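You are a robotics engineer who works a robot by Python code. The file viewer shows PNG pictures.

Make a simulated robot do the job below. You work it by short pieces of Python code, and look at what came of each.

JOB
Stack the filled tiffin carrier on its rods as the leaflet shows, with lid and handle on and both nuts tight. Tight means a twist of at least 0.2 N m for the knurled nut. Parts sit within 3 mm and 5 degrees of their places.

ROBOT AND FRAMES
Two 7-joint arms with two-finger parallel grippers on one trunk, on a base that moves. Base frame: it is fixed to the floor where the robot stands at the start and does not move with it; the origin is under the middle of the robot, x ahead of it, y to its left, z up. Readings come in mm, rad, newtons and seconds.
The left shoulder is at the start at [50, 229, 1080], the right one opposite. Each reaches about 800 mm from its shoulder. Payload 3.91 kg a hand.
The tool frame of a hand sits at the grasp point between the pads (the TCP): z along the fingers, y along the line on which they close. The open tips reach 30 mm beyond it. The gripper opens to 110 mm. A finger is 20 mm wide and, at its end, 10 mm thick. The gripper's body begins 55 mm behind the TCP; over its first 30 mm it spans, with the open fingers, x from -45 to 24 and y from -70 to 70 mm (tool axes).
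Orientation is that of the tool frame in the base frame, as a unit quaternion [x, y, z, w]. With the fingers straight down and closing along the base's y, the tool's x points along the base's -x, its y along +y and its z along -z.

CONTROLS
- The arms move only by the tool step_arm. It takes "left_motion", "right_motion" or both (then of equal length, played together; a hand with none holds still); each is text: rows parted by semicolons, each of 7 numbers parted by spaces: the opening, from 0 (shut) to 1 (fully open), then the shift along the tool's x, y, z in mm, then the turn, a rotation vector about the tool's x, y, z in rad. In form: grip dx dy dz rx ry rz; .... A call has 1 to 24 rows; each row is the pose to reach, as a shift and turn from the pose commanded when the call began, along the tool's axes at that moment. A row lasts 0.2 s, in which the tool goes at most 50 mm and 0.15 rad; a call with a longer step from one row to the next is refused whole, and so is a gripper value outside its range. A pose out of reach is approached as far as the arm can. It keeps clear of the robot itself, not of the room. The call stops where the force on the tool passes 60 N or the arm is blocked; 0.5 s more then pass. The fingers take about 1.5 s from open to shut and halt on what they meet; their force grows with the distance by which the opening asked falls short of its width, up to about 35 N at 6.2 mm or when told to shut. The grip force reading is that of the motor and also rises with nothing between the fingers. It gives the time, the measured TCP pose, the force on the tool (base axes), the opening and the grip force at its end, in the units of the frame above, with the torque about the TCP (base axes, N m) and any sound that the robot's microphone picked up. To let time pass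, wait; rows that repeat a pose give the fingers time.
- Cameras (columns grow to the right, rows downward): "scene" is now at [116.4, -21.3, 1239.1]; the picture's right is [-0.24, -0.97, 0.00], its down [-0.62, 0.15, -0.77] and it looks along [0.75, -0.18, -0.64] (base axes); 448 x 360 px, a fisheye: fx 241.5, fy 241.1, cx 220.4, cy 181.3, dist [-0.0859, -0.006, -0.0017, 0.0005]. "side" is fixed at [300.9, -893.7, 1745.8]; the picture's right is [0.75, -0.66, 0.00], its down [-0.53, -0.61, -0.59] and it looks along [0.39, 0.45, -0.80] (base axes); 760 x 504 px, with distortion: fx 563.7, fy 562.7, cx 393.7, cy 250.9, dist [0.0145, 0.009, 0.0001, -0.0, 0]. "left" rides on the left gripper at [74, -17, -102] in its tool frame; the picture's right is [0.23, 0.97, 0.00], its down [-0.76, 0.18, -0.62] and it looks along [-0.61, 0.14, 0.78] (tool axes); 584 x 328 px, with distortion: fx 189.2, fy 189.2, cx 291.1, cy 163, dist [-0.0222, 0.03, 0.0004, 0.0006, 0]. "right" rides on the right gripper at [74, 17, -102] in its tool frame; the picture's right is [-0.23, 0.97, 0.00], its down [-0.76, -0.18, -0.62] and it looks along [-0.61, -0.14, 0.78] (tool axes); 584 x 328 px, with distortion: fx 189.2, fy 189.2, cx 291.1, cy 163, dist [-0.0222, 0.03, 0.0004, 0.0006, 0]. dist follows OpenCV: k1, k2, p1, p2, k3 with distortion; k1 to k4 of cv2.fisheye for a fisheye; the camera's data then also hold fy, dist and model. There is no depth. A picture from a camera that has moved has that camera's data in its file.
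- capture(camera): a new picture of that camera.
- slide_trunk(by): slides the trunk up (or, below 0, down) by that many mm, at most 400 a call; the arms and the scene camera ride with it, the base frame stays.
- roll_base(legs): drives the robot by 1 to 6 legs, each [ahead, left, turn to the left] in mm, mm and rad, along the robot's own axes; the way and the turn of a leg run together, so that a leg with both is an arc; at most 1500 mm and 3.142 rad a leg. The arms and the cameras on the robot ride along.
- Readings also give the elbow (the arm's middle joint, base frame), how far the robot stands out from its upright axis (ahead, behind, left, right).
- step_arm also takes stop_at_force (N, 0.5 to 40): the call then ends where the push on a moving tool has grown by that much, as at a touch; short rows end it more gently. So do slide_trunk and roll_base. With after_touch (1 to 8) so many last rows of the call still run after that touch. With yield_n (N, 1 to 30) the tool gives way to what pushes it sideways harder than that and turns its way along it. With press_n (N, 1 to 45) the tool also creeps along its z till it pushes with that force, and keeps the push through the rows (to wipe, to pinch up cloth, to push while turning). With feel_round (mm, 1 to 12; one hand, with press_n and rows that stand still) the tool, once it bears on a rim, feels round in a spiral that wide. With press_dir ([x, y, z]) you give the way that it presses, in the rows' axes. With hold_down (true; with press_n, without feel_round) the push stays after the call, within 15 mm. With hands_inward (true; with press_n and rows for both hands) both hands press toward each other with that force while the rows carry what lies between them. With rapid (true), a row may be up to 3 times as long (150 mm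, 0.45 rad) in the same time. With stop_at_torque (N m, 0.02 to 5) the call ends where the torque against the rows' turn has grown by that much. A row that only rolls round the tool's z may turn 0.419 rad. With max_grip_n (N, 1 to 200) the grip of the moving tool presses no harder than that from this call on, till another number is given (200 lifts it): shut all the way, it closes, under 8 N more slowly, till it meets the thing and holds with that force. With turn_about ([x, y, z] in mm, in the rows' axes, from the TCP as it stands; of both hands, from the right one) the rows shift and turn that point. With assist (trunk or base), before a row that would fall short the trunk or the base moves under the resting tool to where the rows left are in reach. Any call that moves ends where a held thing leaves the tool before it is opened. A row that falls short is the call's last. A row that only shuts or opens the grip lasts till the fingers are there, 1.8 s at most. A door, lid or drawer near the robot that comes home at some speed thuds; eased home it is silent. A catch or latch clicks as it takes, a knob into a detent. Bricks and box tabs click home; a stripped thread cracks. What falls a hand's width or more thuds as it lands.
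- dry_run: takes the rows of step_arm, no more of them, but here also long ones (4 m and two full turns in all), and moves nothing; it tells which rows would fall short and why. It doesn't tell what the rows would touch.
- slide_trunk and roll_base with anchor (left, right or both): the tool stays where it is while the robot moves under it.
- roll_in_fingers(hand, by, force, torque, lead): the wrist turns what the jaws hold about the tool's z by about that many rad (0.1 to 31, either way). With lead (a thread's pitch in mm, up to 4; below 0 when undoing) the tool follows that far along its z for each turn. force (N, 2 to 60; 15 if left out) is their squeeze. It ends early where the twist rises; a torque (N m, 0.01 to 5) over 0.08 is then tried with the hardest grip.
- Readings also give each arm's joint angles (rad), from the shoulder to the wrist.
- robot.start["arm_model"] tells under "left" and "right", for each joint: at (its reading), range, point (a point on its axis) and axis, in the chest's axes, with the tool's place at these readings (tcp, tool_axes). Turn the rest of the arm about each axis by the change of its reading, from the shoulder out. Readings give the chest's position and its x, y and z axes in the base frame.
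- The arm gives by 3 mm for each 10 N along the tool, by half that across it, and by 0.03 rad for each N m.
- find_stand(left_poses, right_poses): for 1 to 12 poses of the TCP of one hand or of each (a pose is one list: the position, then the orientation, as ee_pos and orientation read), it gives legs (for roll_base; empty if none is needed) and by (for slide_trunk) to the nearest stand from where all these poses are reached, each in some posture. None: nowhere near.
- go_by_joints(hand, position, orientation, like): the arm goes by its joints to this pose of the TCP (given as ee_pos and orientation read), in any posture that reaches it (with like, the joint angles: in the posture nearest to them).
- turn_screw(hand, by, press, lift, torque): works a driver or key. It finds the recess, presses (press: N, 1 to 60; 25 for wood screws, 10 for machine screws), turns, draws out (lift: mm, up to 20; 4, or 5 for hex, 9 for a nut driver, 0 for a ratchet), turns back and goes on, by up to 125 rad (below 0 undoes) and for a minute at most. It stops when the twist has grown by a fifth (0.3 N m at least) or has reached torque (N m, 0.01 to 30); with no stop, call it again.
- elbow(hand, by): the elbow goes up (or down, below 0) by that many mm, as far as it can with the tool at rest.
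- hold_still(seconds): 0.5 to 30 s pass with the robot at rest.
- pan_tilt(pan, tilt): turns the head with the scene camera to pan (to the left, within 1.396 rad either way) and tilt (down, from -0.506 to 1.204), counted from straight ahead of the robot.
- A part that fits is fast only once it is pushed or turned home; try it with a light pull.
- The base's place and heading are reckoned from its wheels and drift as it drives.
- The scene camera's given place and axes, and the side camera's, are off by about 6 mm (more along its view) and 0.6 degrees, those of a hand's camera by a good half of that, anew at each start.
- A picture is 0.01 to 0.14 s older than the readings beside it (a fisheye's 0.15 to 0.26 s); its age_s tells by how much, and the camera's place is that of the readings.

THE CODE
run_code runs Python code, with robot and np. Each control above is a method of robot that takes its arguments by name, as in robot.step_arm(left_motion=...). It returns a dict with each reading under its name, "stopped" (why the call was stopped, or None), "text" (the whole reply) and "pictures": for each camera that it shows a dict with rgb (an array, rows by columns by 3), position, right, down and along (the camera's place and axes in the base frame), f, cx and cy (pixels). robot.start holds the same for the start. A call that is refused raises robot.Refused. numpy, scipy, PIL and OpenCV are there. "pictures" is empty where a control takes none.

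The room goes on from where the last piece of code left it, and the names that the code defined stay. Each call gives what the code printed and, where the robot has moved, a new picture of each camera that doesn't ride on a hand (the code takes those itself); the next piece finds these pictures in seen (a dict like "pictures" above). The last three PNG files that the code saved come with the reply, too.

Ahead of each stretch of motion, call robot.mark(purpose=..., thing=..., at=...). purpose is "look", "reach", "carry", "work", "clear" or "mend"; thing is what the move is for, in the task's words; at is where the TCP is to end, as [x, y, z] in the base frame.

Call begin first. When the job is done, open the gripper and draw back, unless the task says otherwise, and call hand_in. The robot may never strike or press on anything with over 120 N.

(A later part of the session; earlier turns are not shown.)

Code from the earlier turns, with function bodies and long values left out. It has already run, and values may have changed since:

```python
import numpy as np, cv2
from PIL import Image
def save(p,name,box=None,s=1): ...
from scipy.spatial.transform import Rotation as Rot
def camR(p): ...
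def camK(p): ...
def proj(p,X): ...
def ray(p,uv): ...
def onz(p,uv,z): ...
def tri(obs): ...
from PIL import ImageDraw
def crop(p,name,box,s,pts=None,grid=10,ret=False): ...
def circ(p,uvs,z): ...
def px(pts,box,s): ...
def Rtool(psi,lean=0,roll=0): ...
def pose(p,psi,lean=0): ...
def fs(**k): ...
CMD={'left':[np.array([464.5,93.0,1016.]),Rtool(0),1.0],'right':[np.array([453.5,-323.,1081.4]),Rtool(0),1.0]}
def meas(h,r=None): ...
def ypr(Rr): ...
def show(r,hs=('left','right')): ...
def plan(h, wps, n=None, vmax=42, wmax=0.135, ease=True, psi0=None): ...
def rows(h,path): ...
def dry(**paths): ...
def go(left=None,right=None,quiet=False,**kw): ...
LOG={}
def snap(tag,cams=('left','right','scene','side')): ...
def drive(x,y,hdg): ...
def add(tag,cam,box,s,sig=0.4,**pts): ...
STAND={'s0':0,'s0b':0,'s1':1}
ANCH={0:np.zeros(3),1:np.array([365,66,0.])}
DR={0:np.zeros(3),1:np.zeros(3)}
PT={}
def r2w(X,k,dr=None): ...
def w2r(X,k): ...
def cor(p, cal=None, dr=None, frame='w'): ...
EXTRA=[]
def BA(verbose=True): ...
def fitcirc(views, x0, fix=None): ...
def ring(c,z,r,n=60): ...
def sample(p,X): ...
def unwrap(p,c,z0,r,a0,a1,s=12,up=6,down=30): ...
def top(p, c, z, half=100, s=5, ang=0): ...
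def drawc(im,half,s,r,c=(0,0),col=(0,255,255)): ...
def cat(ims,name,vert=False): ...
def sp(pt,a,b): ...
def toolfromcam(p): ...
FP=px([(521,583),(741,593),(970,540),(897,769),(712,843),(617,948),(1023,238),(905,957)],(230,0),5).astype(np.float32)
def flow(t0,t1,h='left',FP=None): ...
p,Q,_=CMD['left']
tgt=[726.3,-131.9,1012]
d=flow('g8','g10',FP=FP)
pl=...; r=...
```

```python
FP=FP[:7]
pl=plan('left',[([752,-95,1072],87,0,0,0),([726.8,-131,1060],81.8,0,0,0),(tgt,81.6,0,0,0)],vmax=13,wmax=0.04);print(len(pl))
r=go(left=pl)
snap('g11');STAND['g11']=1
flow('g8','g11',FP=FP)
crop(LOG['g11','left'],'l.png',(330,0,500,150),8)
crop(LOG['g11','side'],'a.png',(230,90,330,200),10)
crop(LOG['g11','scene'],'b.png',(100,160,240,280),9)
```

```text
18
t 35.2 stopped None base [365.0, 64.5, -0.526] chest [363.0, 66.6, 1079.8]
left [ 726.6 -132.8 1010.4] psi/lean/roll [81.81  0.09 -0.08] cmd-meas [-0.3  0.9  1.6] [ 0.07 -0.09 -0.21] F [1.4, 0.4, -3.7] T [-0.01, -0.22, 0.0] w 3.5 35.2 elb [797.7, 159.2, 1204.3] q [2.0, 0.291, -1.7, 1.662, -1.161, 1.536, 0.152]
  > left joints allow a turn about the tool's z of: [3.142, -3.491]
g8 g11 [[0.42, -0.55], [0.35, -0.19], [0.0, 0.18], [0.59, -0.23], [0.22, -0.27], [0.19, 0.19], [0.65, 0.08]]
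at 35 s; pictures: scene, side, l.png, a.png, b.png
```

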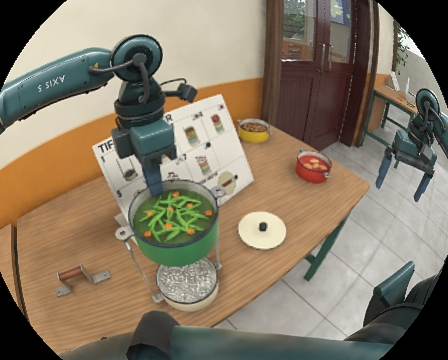

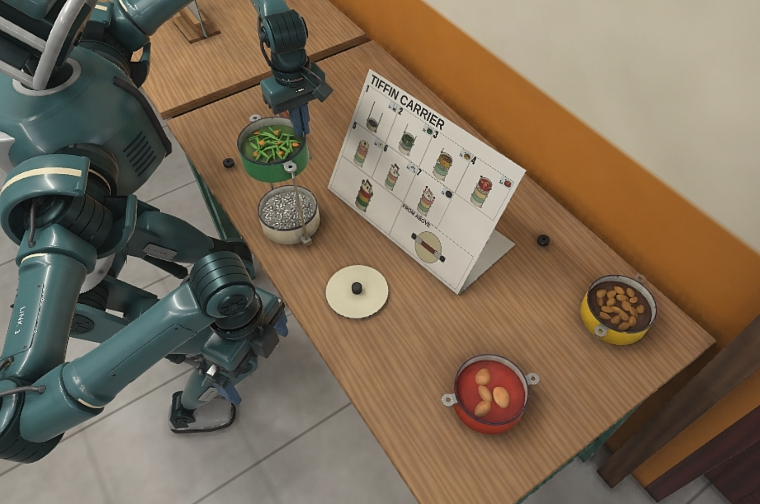

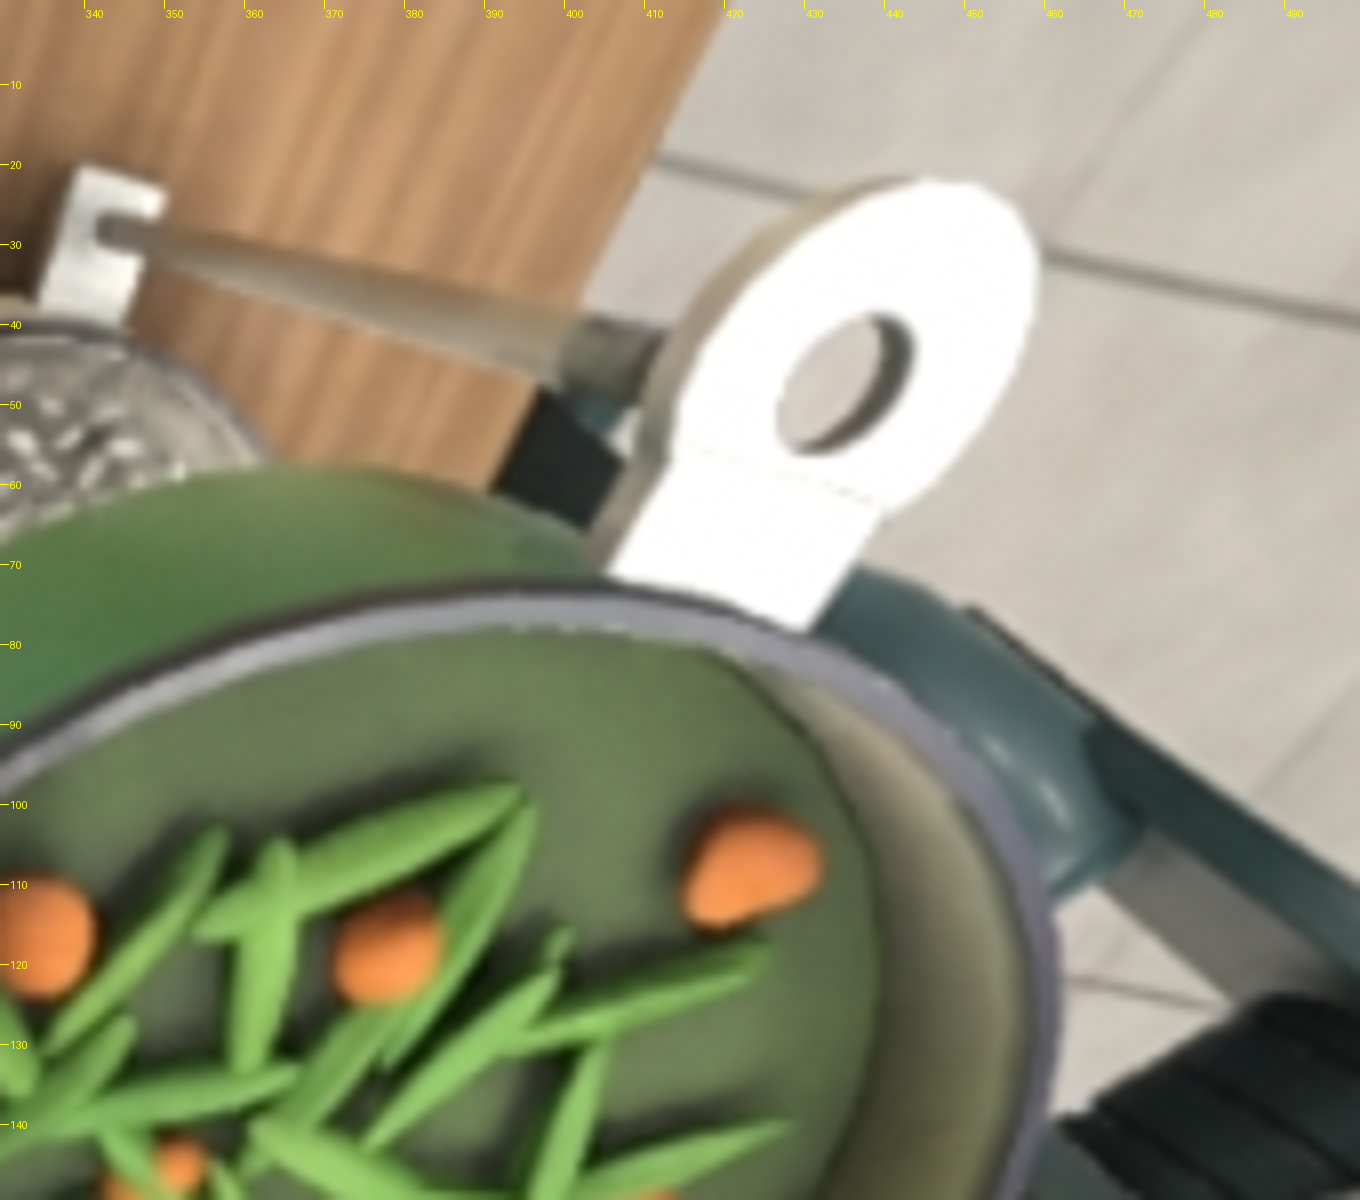

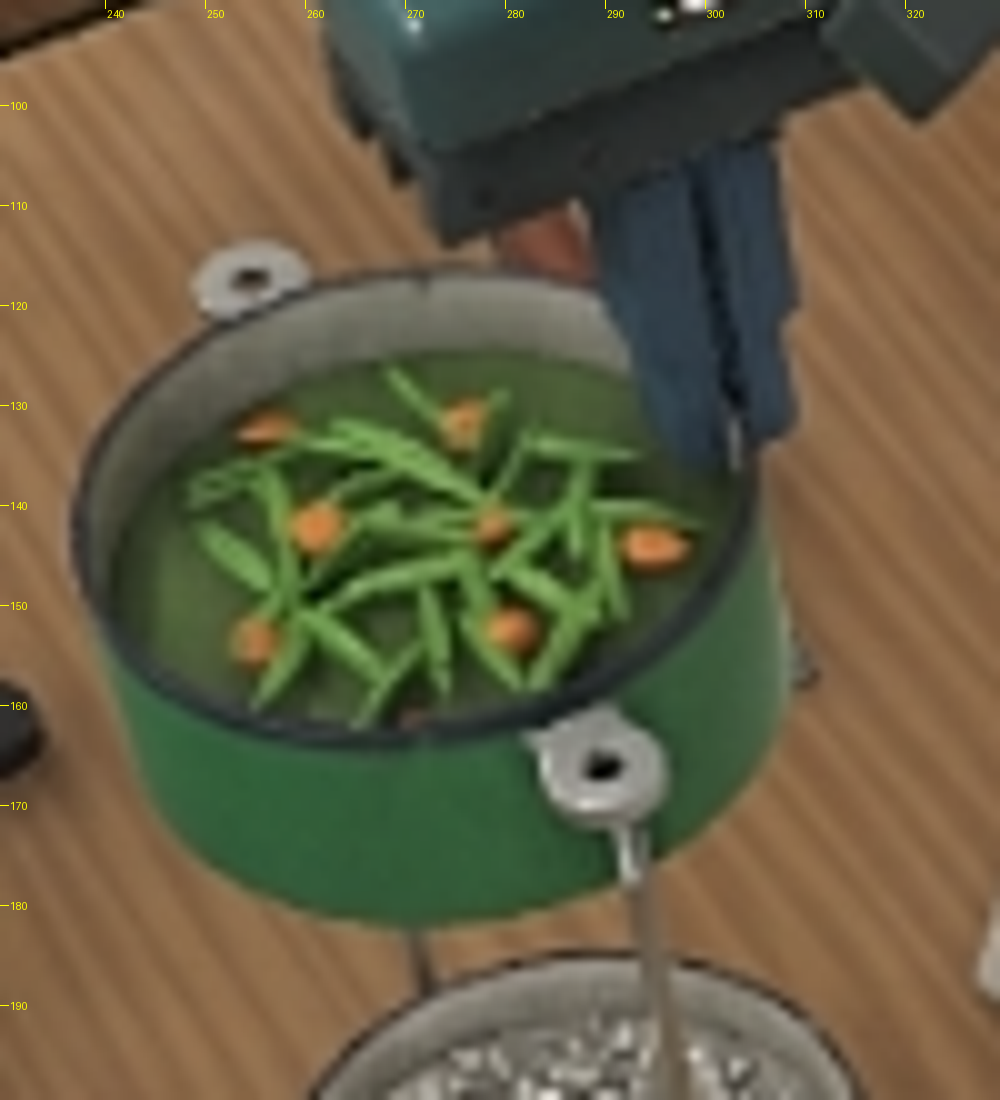

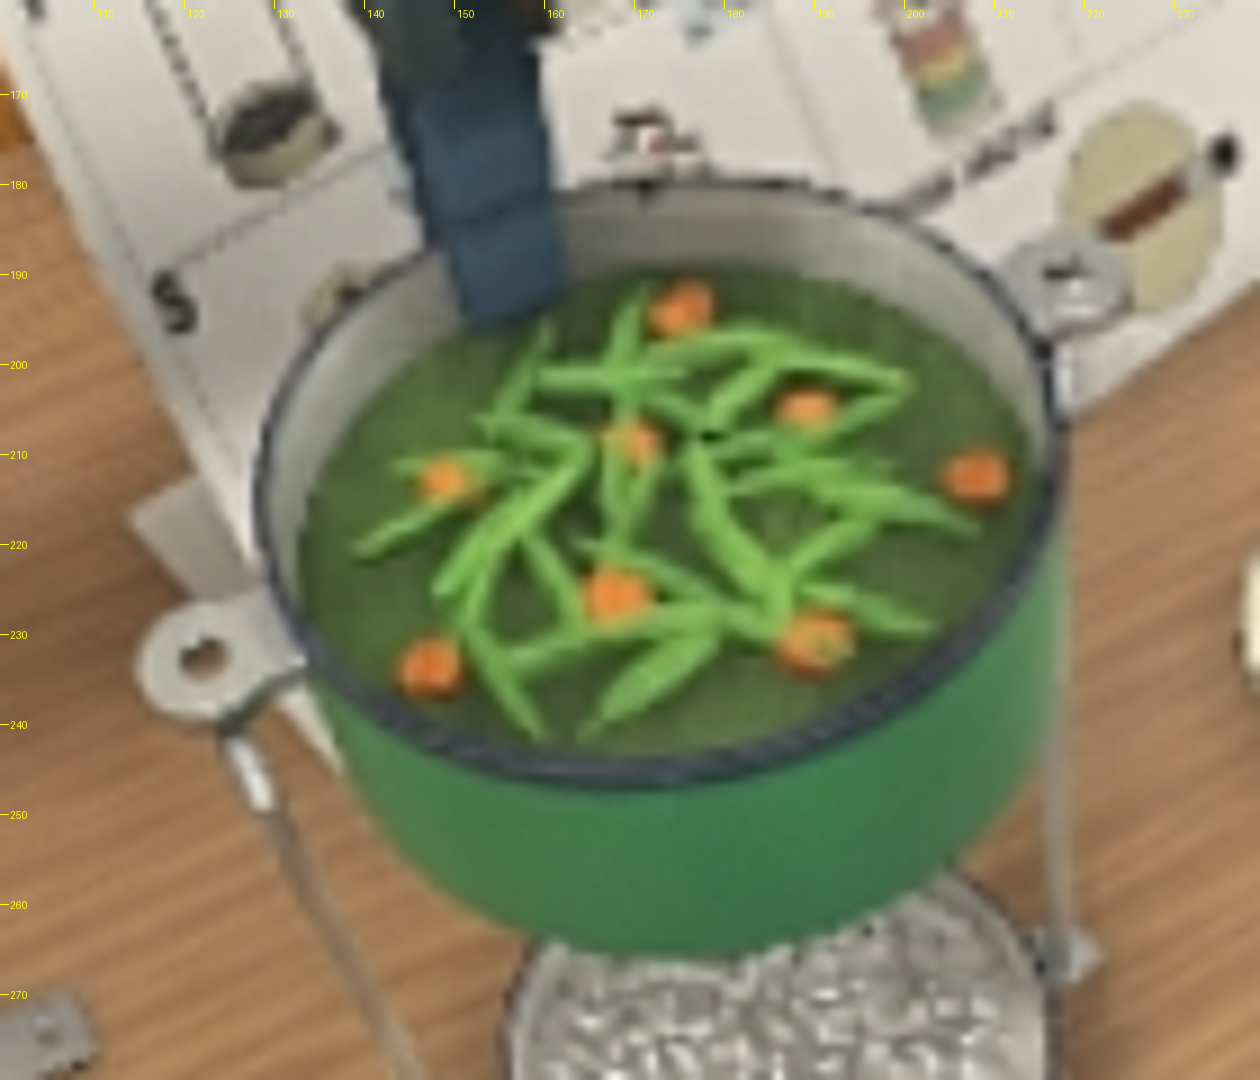

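```python
def strip(p,X,z0,z1,half=14,s=12,sz=None):
    # vertical plane through X facing the camera; returns image and the lateral unit vector (picture right)
    sz=sz or s
    d=np.array(X[:2])-p['position'][:2];d/=np.linalg.norm(d);e=np.array([d[1],-d[0]])
    t=(np.arange(int(2*half*s))+.5)/s-half;z=z1-(np.arange(int((z1-z0)*sz))+.5)/sz
    XY=np.array(X[:2])+t[:,None]*e
    G=np.concatenate([np.broadcast_to(XY[None],(len(z),len(t),2)),np.broadcast_to(z[:,None,None],(len(z),len(t),1))],-1)
    im=Image.fromarray(sample(p,G));dr=ImageDraw.Draw(im)
    for zz in range(int(z0//10+1)*10,int(z1),10):
        Y=(z1-zz)*sz;dr.text((0,Y-5),str(zz),fill=(255,255,0))
        for k in(-3,0,3): dr.ellipse([(half+k)*s-1,Y-1,(half+k)*s+1,Y+1],fill=(255,0,0) if k==0 else (0,255,255))
    dr.text((2,2),p['cam']+' e=%.2f,%.2f'%tuple(e),fill=(255,0,255))
    return im,e
add('g11','side',(230,90),10,0.2,eL=(251.5,278),eR=(602.5,764))
add('g11','scene',(100,160),9,0.2,eL=(204,658),eR=(1068,279))
add('g11','left',(330,0),8,0.4,eR=(843,386),rodRbot=(112,231))
add('g3','side',(230,100),10,0.2,rodLtop=(259,229),rodRtop=(622,707))
add('g3','scene',(100,160),9,0.2,rodLtop=(225,728),rodRtop=(1051,338))
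EXTRA[4:]=[lambda pt,cal:np.array([sp(pt,'eL','eR')-sp(pt,'rodLtop','rodRtop')])/0.2]
s=BA()
for k in['eL','rodLtop','rodLbot','eR','rodRtop','rodRbot']: print(k,w2r(PT[k],1).round(1))
rL,rR=w2r(PT['rodLtop'],1),w2r(PT['rodRtop'],1)
ims=[]
for X,cs in((rL,('side','scene')),(rR,('side','scene','left'))):
    for cn in cs:
        im,e=strip(cor(LOG['g11',cn],frame=1),X,920,1010);ims.append(im)
cat(ims,'a.png')
```

```text
side [ 0.7 -0.8 -0.9] [-0.33 -0.01 -0.  ]
scene [-0.3  6.1 -3.6] [ 0.67  0.44 -0.11]
left [-0.3  0.9 -1.7] [ 0.31  0.01 -0.02]
right [ 2.5 -2.2 -2. ] [0.38 0.33 0.13]
drift 1 [-4.9 -4.1] 0.53
cost 39.38003667870143 111
[(('g0', 'left', 'leafBack'), [0.6, 1.0]), (('g0', 'left', 'leafBL'), [-0.2, 1.9])]
eL [676.9 -43.3 990.6]
rodLtop [676.  -41.3 975.7]
rodLbot [676.  -41.3 762.6]
eR [ 650.3 -200.7  989.7]
rodRtop [ 652.7 -199.4  975.6]
rodRbot [ 652.3 -199.4  763.7]
at 35 s; pictures: a.png
```

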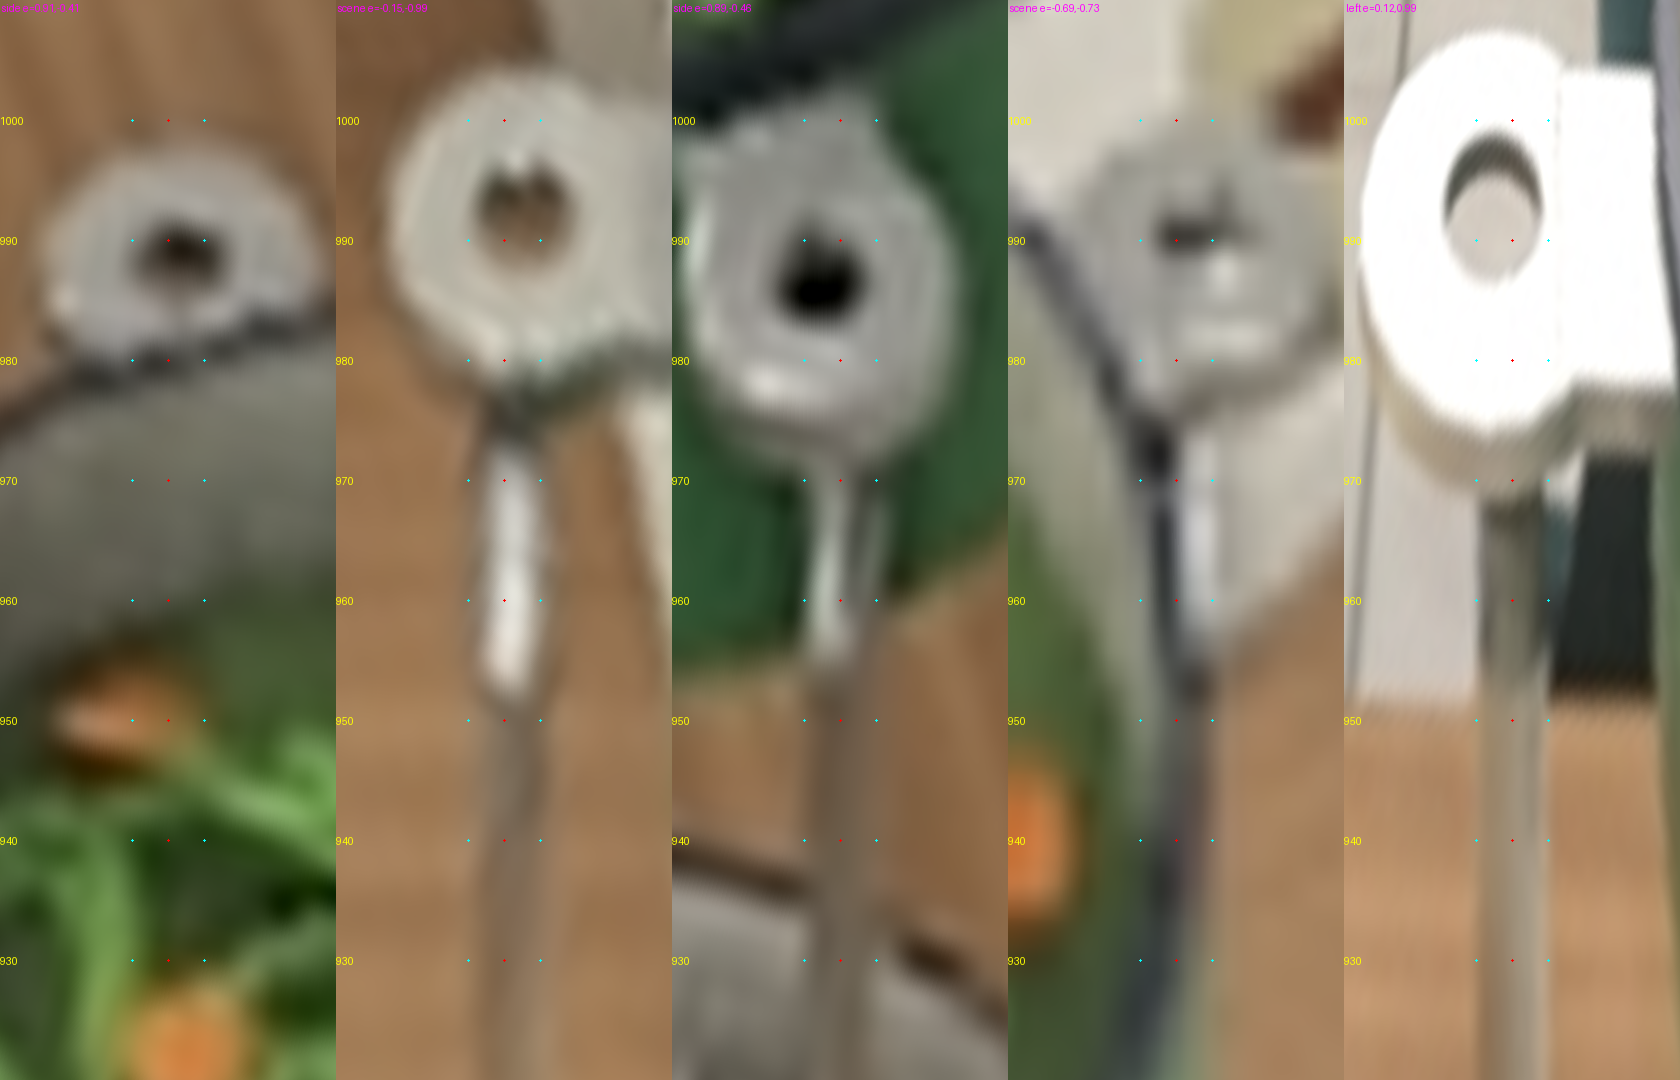

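```python
def nudge(h,d,dpsi=0,about=(0,0,0),n=3,grip=None,droll=0,dlean=0):
    # shift (base axes) and turn of the point `about` (tool axes)
    p,Q,g=CMD[h];c0=p+Q.apply(about);out=[]
    for k in range(1,n+1):
        f=k/n;Q1=Rot.from_euler('z',dpsi*f,degrees=True)*Q*Rot.from_rotvec(np.radians([droll*f,dlean*f,0]))
        out.append((c0+np.array(d)*f-Q1.apply(about),Q1,g if grip is None else grip))
    return out
def strips(tag,specs,z0,z1,name='a.png',s=12):
    ims=[]
    for X,cs in specs:
        for cn in cs:
            t=tag
            if ':' in cn: t,cn=cn.split(':')
            im,e=strip(cor(LOG[t,cn],frame=STAND[tag]),X,z0,z1,s=s);ims.append(im);print(cn,e.round(2))
    cat(ims,name)
pl=nudge('left',[0.85,1.3,-8],1.15,about=(0,64,22))
robot.mark(purpose='carry',thing='green tin',at=pl[-1][0].tolist())
r=go(left=pl)
snap('g12');STAND['g12']=1
strips('g12',((rL,('g3:side','side','scene')),(rR,('side','scene','left'))),930,1005,s=11)
```

```text
t 36.1 stopped None base [365.0, 64.5, -0.526] chest [363.1, 66.7, 1079.8]
left [ 728.6 -129.7 1002.7] psi/lean/roll [82.78  0.09 -0.08] cmd-meas [-1.3  0.4  1.3] [ 0.08 -0.09 -0.03] F [0.5, -0.9, -2.5] T [-0.02, -0.21, -0.01] w 3.5 34.8 elb [798.3, 161.0, 1198.6] q [1.991, 0.304, -1.71, 1.684, -1.175, 1.52, 0.175]
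  > left joints allow a turn about the tool's z of: [3.142, -3.491]
side [ 0.91 -0.41]
side [ 0.91 -0.41]
scene [-0.15 -0.99]
side [ 0.89 -0.46]
scene [-0.69 -0.73]
left [0.07 1.  ]
at 36 s; pictures: scene, side, a.png
```

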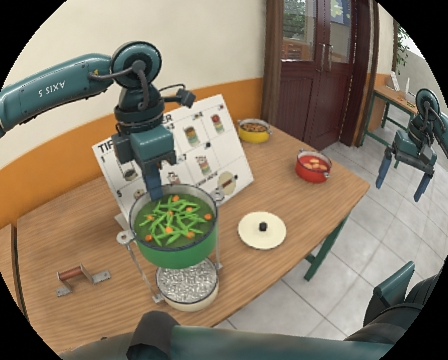

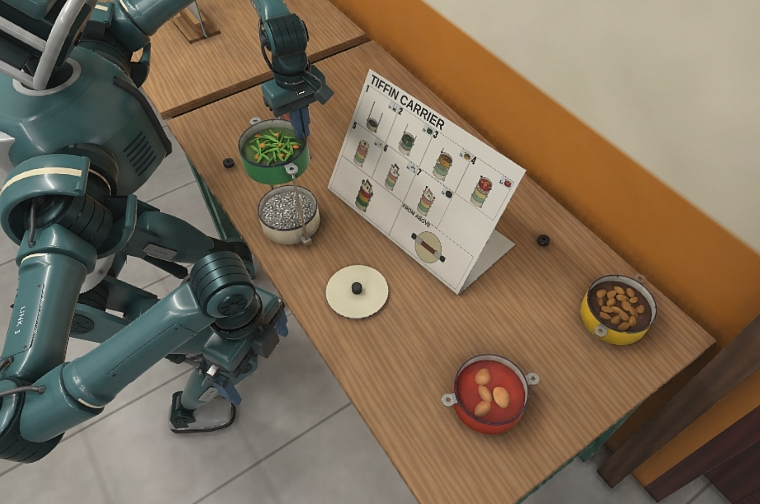

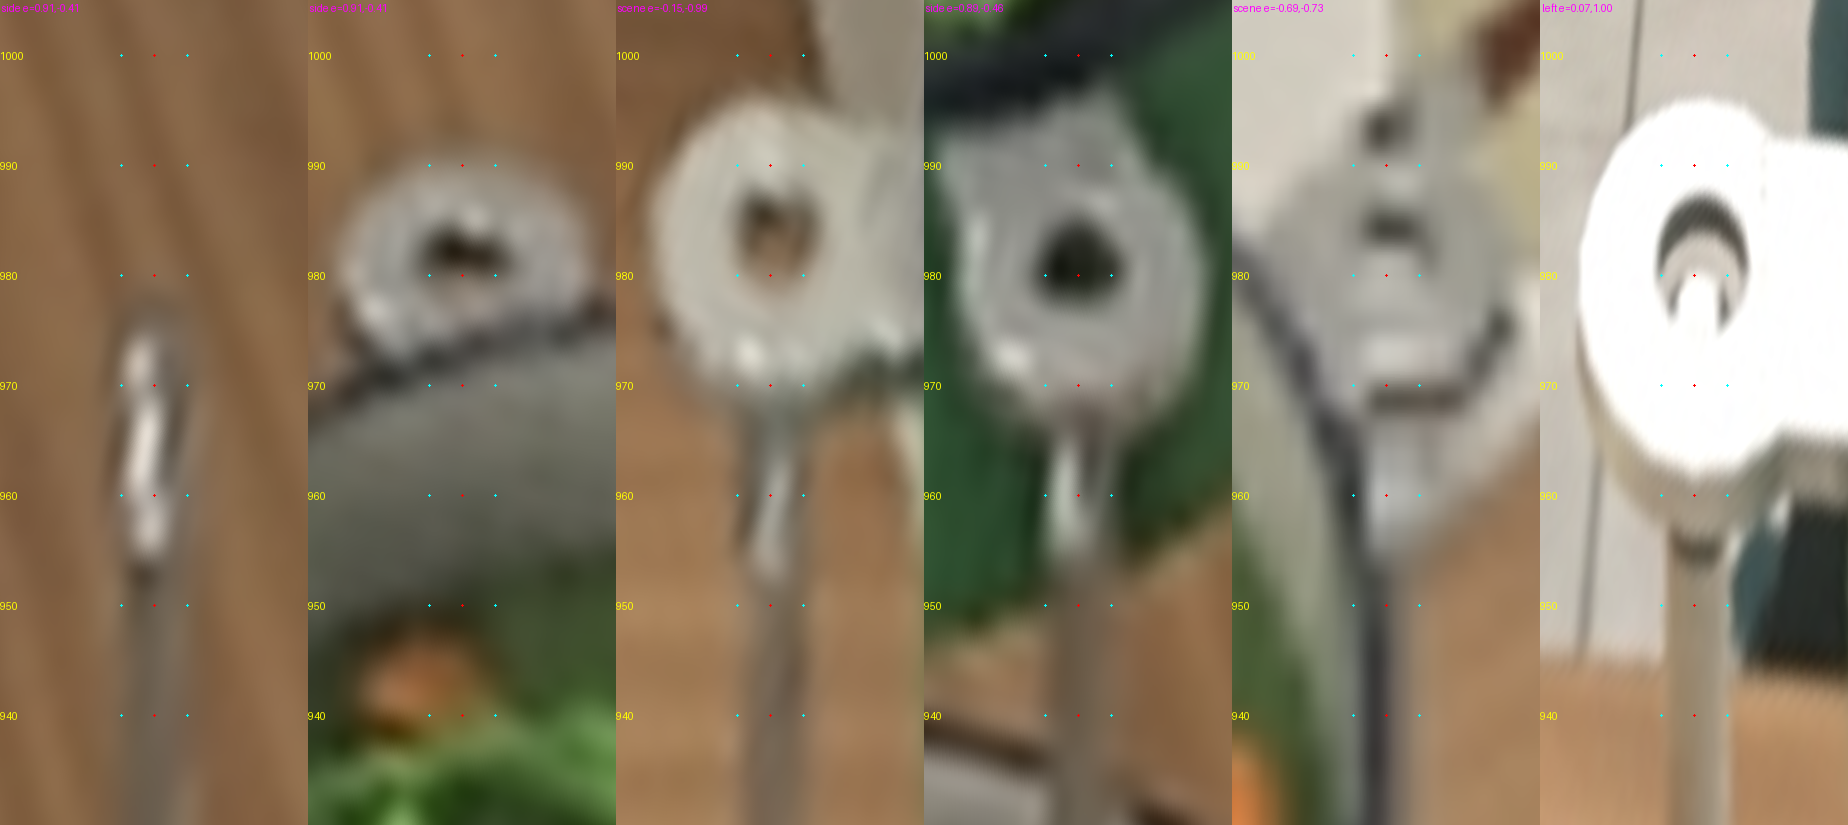

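```python
def down(h,steps,dxy=(0,0),grip=None):
    p,Q,g=CMD[h];z=np.cumsum(steps);return [(p+np.array([dxy[0]*zz/z[-1],dxy[1]*zz/z[-1],-zz]),Q,g if grip is None else grip) for zz in z]
pl=down('left',[2,2,2,2,3,4]+[6.4]*17+[3])
robot.mark(purpose='carry',thing='green tin',at=[727.3,-129.3,863])
r=go(left=pl,stop_at_force=4)
snap('g13');STAND['g13']=1
flow('g12','g13',FP=FP)
crop(LOG['g13','left'],'l.png',(330,0,500,150),6)
crop(LOG['g13','side'],'a.png',(230,110,340,260),7)
```

```text
t 42.3 stopped None base [365.0, 64.5, -0.526] chest [364.3, 65.0, 1080.5]
left [ 729.3 -130.7  875.3] psi/lean/roll [82.78  0.09 -0.08] cmd-meas [-2.   1.4  1.9] [ 0.08 -0.09 -0.03] F [0.2, 0.3, -3.3] T [-0.04, -0.21, 0.01] w 3.5 34.5 elb [815.2, 149.3, 1143.5] q [1.798, 0.286, -1.876, 1.749, -1.393, 1.299, 0.237]
  > left joints allow a turn about the tool's z of: [3.142, -3.142]
g12 g13 [[0.01, 0.05], [-0.01, -0.06], [0.09, -0.11], [-0.26, 0.08], [-0.05, -0.03], [-0.09, -0.02], [-1.22, -0.09]]
at 42 s; pictures: scene, side, l.png, a.png
```

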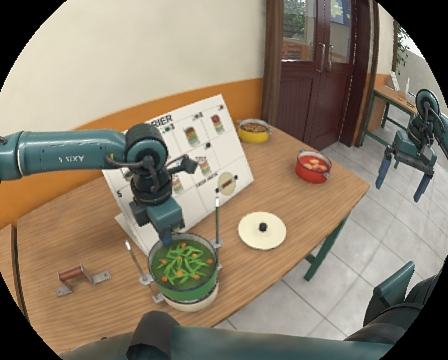

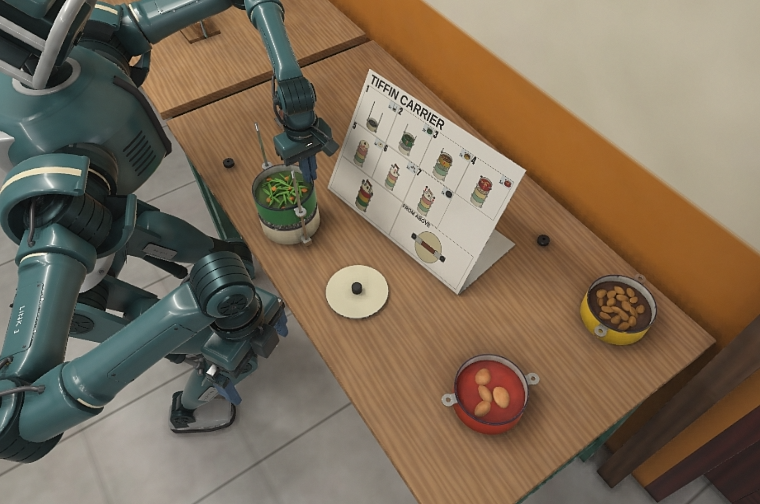

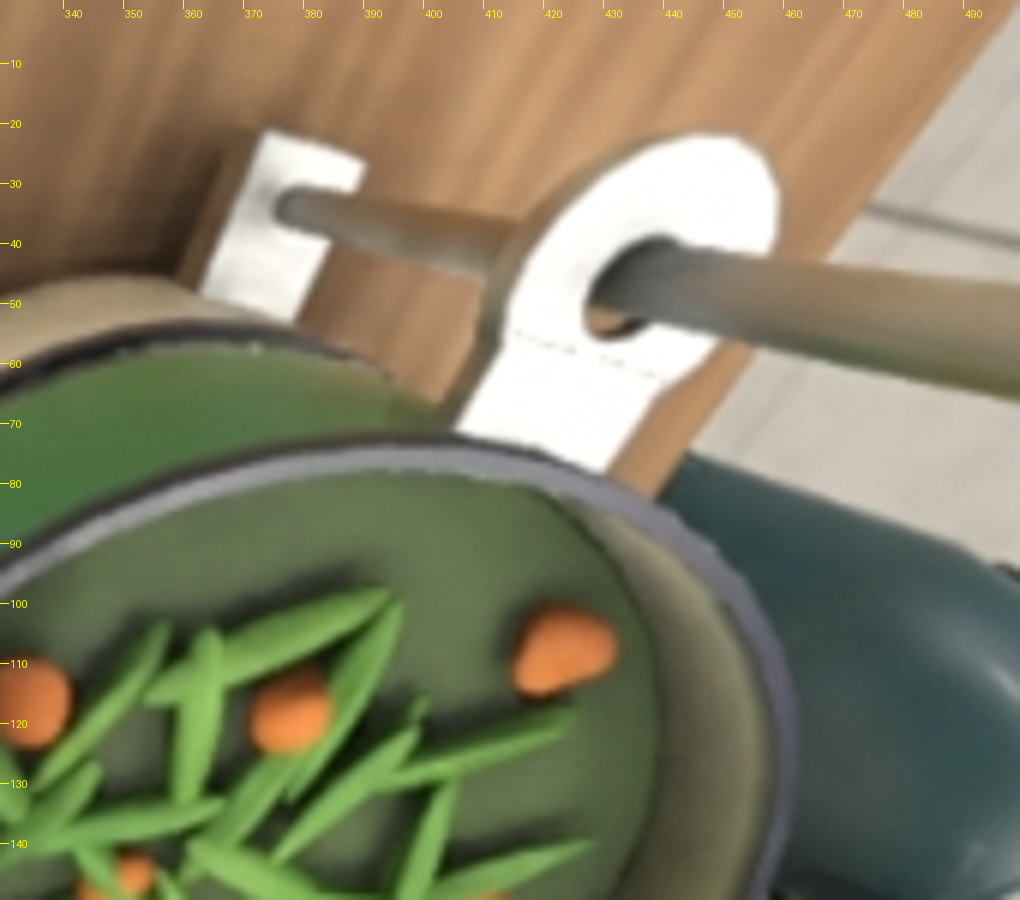

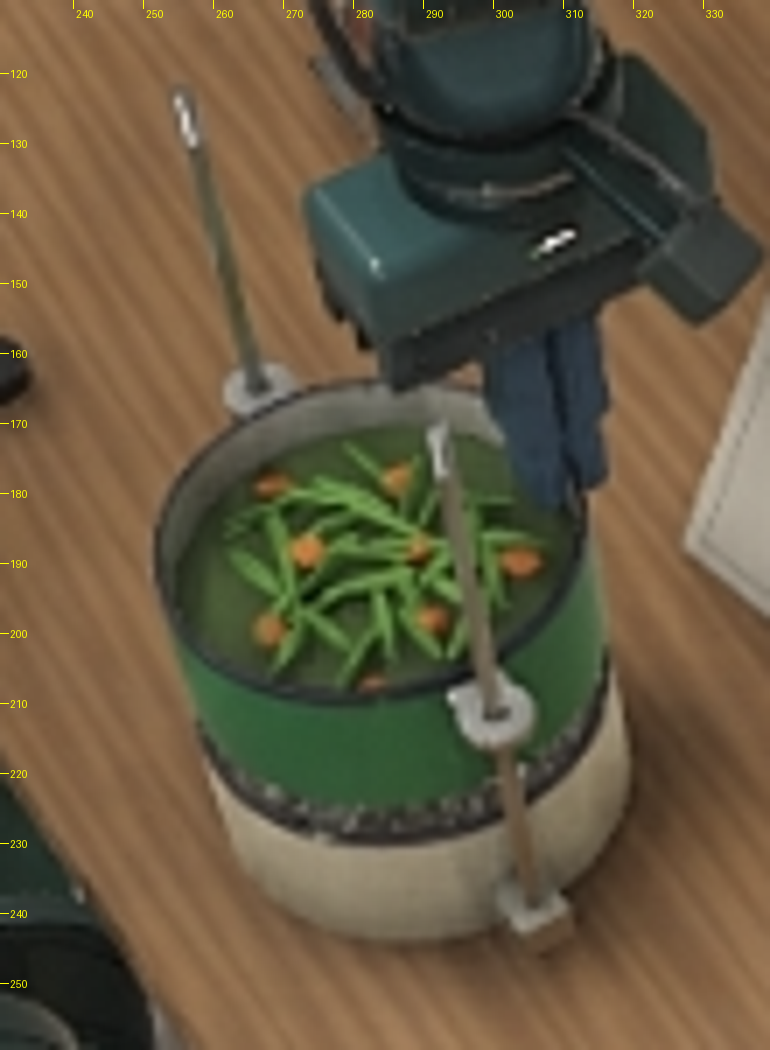

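```python
pl=down('left',[2.5,2.5]+[1.5]*10,dxy=(0,-0.6))
r=go(left=pl,stop_at_force=4)
snap('g14');STAND['g14']=1
flow('g13','g14',FP=FP);print(toolfromcam(LOG['g14','left'])[0])
crop(LOG['g14','left'],'l.png',(260,0,500,150),5)
crop(LOG['g14','side'],'a.png',(230,150,340,260),8)
crop(LOG['g14','scene'],'b.png',(120,210,240,320),8)
```

```text
t 45.1 stopped stopped in row 11 (left hand): the force on the tool changed by as much as was asked; the commanded pose now lies on the row's line, as far along as the tool got base [365.0, 64.5, -0.526] chest [364.3, 65.1, 1080.5]
left [ 727.3 -130.7  861.9] psi/lean/roll [82.78  0.1  -0.24] cmd-meas [0. 0. 0.] [0. 0. 0.] F [-0.3, -0.3, -2.9] T [-0.04, -0.1, -0.01] w 3.5 34.6 elb [814.8, 144.3, 1136.1] q [1.772, 0.281, -1.892, 1.747, -1.417, 1.278, 0.244]
  > left joints allow a turn about the tool's z of: [3.142, -2.793]
  > stopped in row 11 (left hand): the force on the tool changed by as much as was asked; the commanded pose now lies on the row's line, as far along as the tool got
g13 g14 [[0.13, 0.12], [0.11, 0.12], [0.18, 0.24], [0.09, 0.3], [0.05, 0.27], [0.08, 0.14], [-0.17, 0.18]]
[ 726.86835088 -129.94449247  863.08995144]
at 45 s; pictures: scene, side, l.png, a.png, b.png
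```

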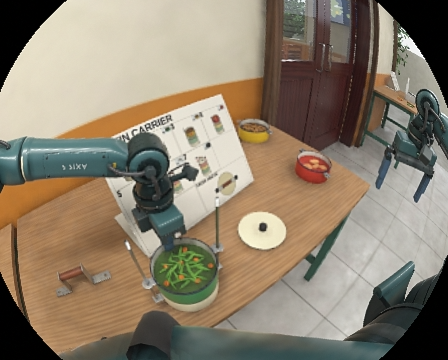

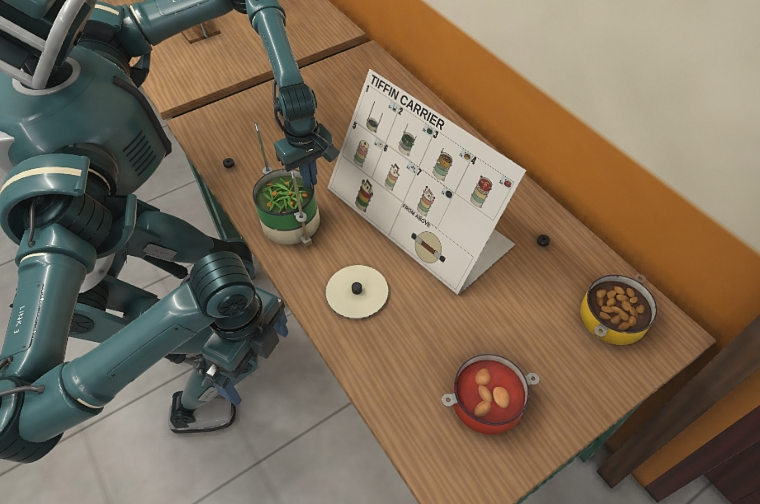

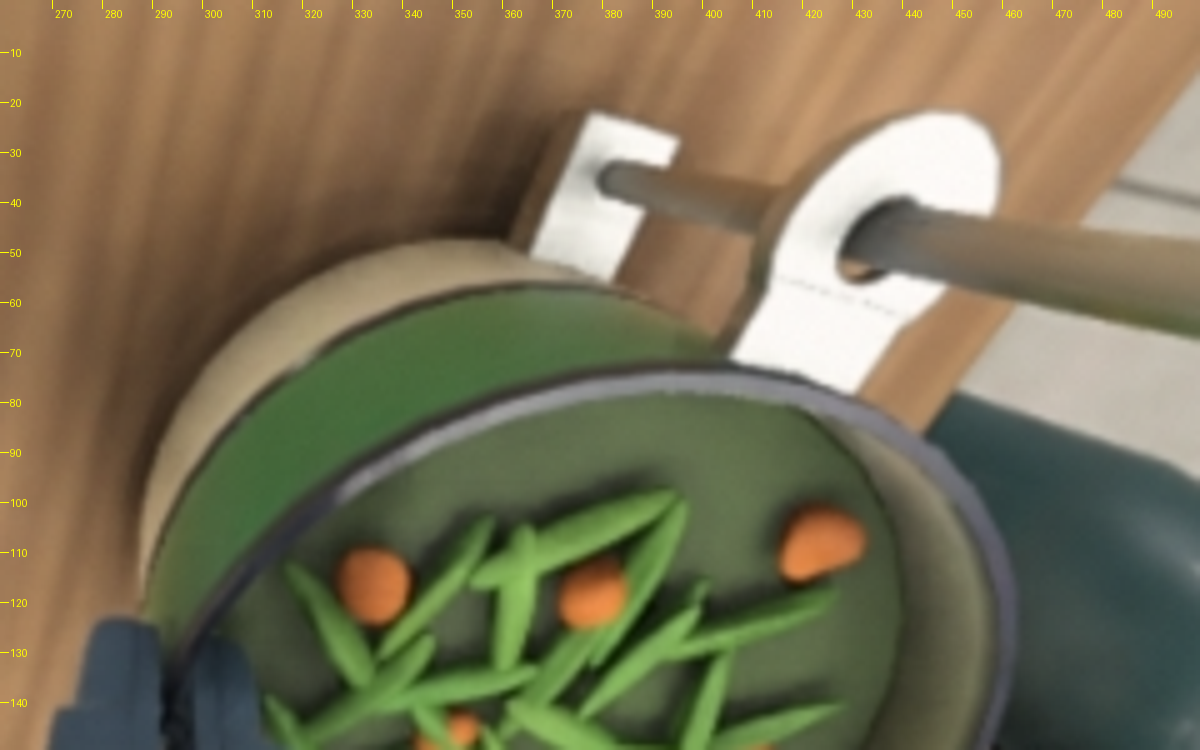

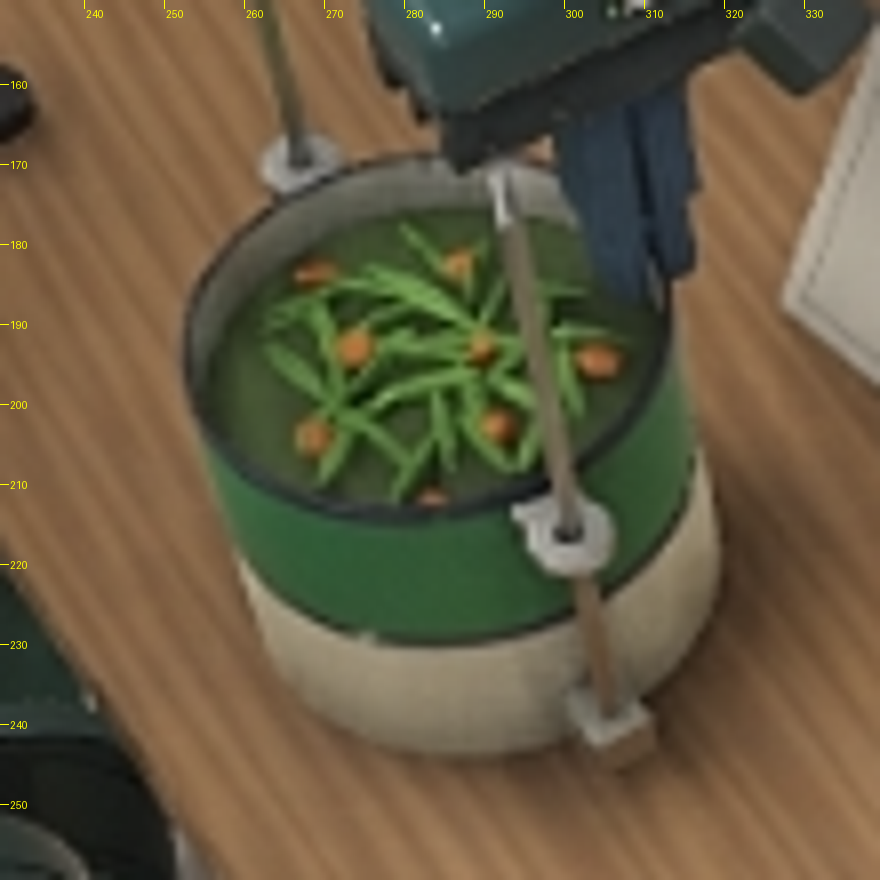

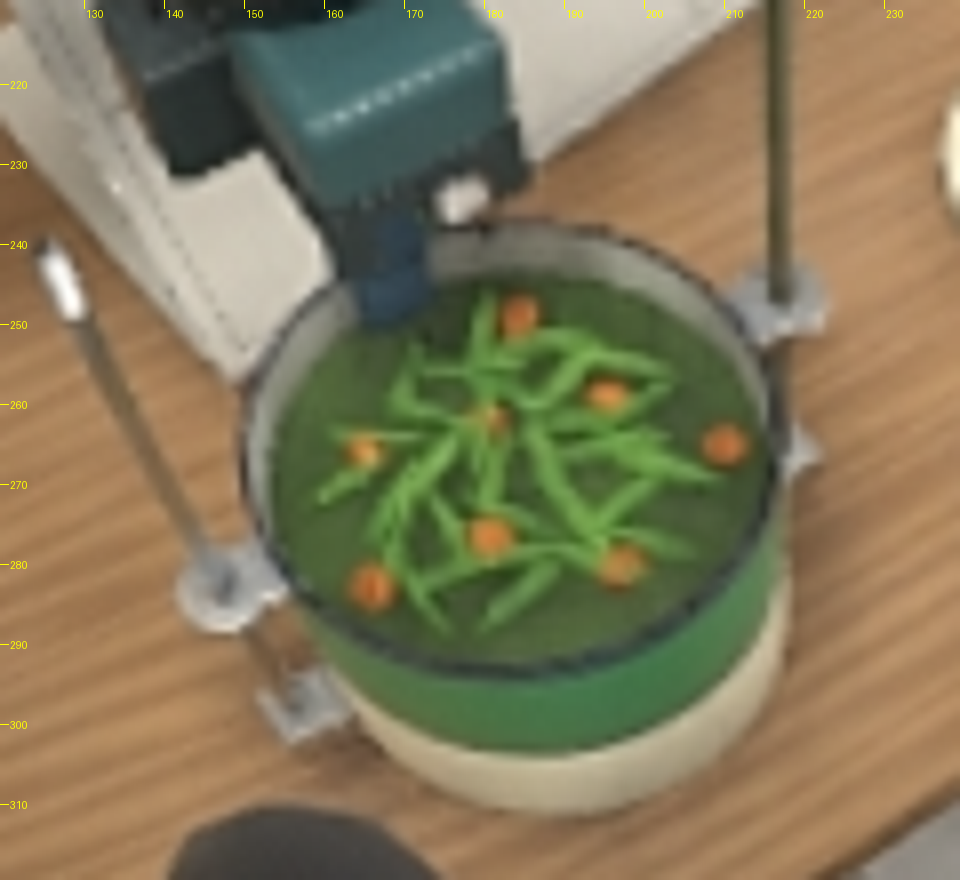

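```python
p,Q,_=CMD['left']
robot.mark(purpose='clear',thing='green tin',at=[872,106,1060])
CMD['left'][2]=0.16
pl=[(p,Q,0.16)]+plan('left',[([729,-129,930],82.7,0,0,0.16),([775,-55,1025],72,0,0,0.3),([872,106,1060],56,0,0,0.45)])
r=go(left=pl)
snap('g15');STAND['g15']=1
crop(LOG['g15','side'],'a.png',(230,110,340,260),7)
crop(LOG['g15','side'],'b.png',(0,150,300,504),3,grid=20)
Sx=cor(LOG['g15','side'],frame=1)
for uv,z in(((172,430),30),((234,428),30),((238,405),30),((245,255),450),((245,255),600)):
    X=onz(Sx,[uv],z)[0];print(uv,X.round(),Rot.from_euler('z',0.526).apply(X-[365,65,0]).round())
```

```text
t 48.3 stopped None base [365.0, 64.5, -0.526] chest [364.3, 65.1, 1080.8]
left [ 873.2  106.3 1058.6] psi/lean/roll [56.21  0.05 -0.16] cmd-meas [-1.2 -0.3  1.4] [-0.05 -0.15 -0.21] F [0.5, 0.3, -0.6] T [0.01, 0.0, -0.02] w 50.0 0.1 elb [788.9, 381.5, 1165.0] q [2.068, 1.035, -1.658, 1.801, -1.237, 1.843, -0.831]
  > left joints allow a turn about the tool's z of: [2.094, -3.84]
(172, 430) [174. -10.  30.] [-127. -161.   30.]
(234, 428) [ 318. -131.   30.] [  58. -193.   30.]
(238, 405) [366. -77.  30.] [  72. -122.   30.]
(245, 255) [602.  86. 450.] [194. 137. 450.]
(245, 255) [567. -26. 600.] [220.  22. 600.]
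at 48 s; pictures: scene, side, a.png, b.png
```

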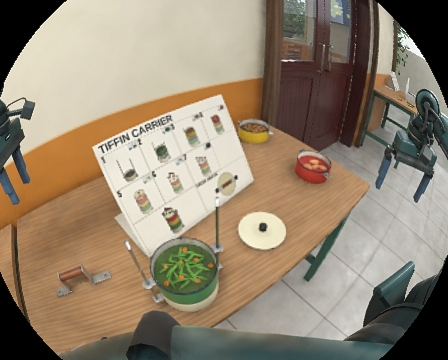

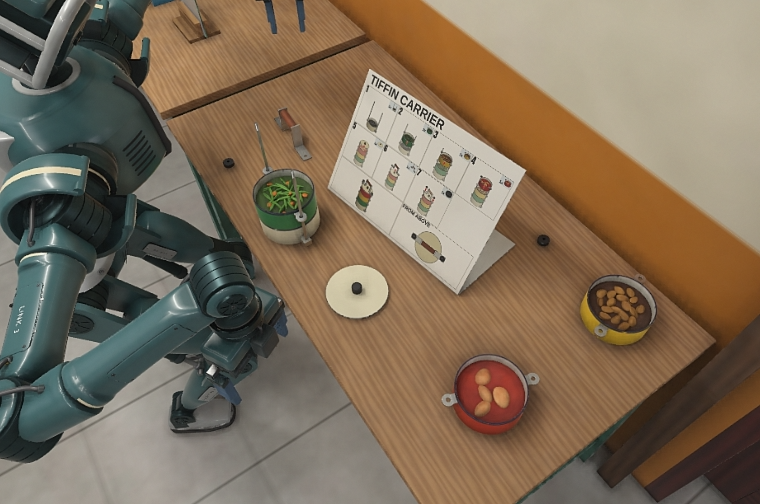

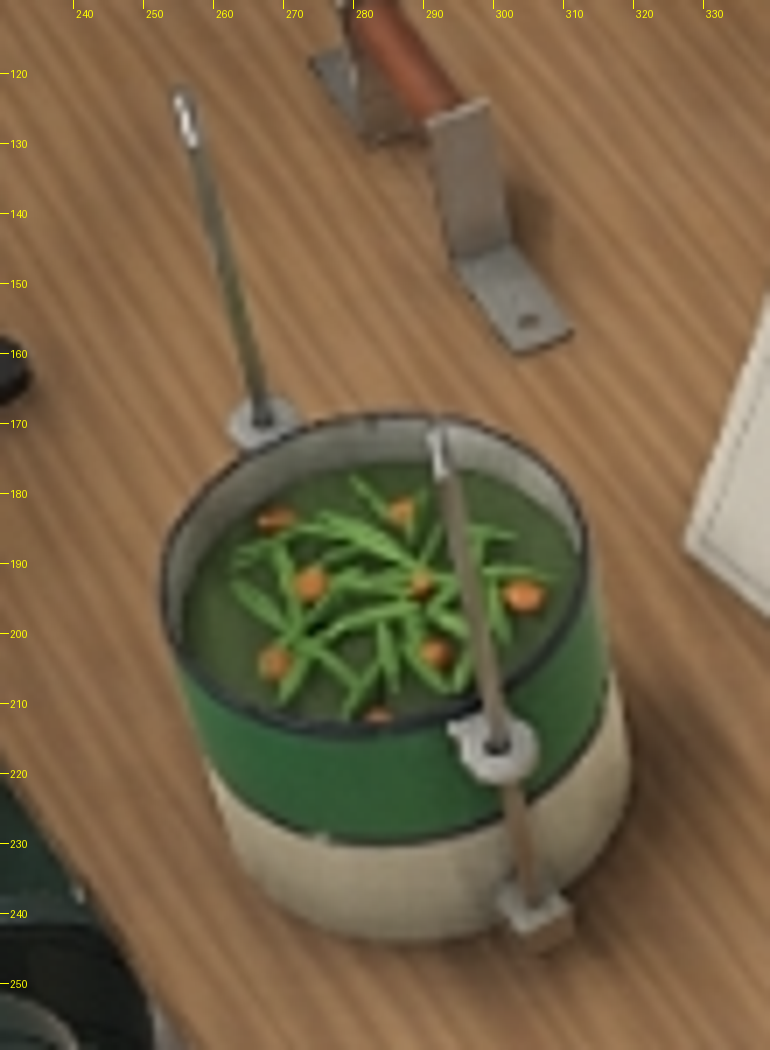

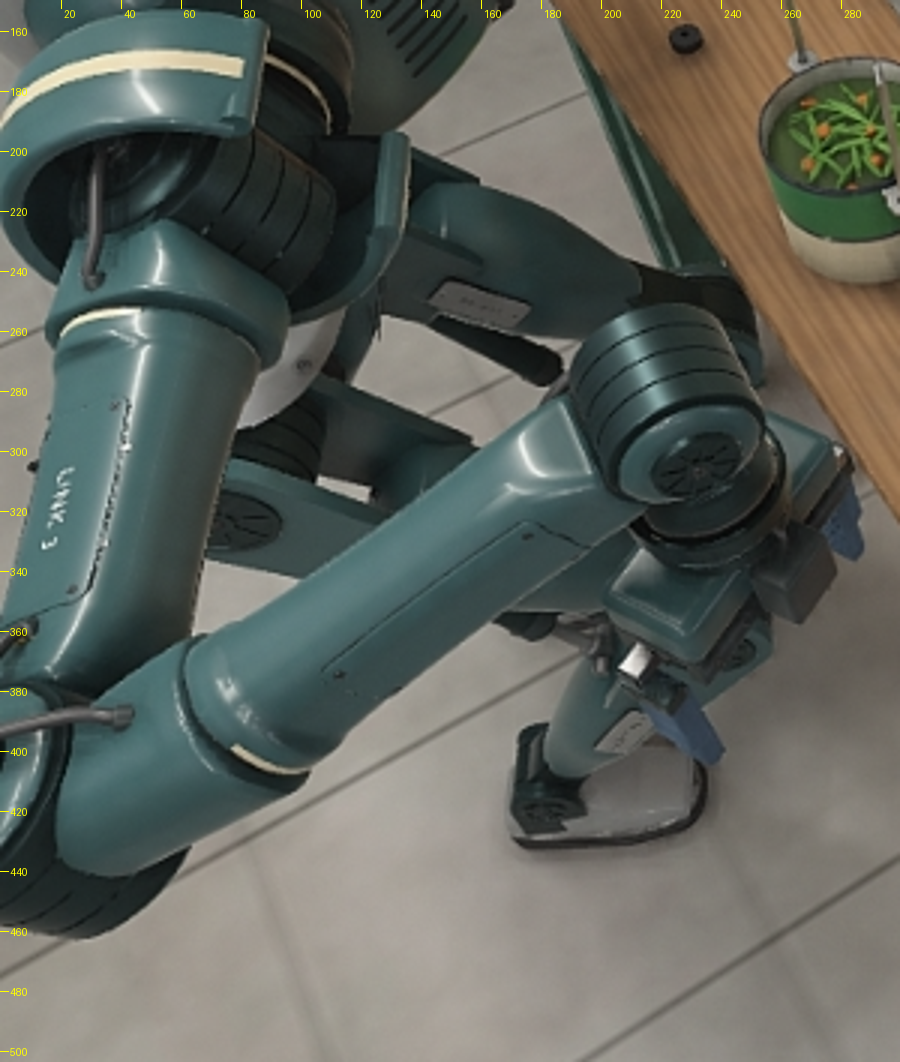

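```python
robot.mark(purpose='reach',thing='yellow tin',at=[847,-577,1000])
r=drive(293,-505,50)
snap('s2');STAND['s2']=2;ANCH[2]=np.array([293,-505,0.]);DR[2]=DR[1].copy()
save(LOG['s2','right'],'r.png',None,2)
save(LOG['s2','scene'],'c.png',None,3)
save(LOG['s2','left'],'l.png',None,2)
```

```text
leg [-183.75645676 -595.95124663] 1.398664625997165
t 53.9 stopped None base [288.2, -486.9, 0.887] chest [289.9, -488.2, 1081.4]
left [ 329.1   20.9 1059.5] psi/lean/roll [137.08  -0.17  -0.19] cmd-meas [ 0.1 -1.2  1.4] [ 0.02 -0.26 -0.21] F [0.2, 0.1, -0.6] T [0.01, -0.01, -0.03] w 50.0 0.0 elb [45.7, -24.4, 1164.6] q [2.068, 1.033, -1.66, 1.801, -1.239, 1.843, -0.827]
right [ 843.3 -554.1 1000.6] psi/lean/roll [12.63  0.11 -0.01] cmd-meas [-0.2 -0.4  0.6] [ 0.01 -0.11 -0.19] F [0.1, 0.3, 0.3] T [0.0, -0.03, -0.01] w 109.8 0.1 elb [726.3, -809.7, 1073.7] q [1.941, 1.696, -1.534, 1.995, -1.442, 1.957, -2.159]
  > cut short: leg 1
at 54 s; pictures: scene, side, r.png, c.png, l.png
```

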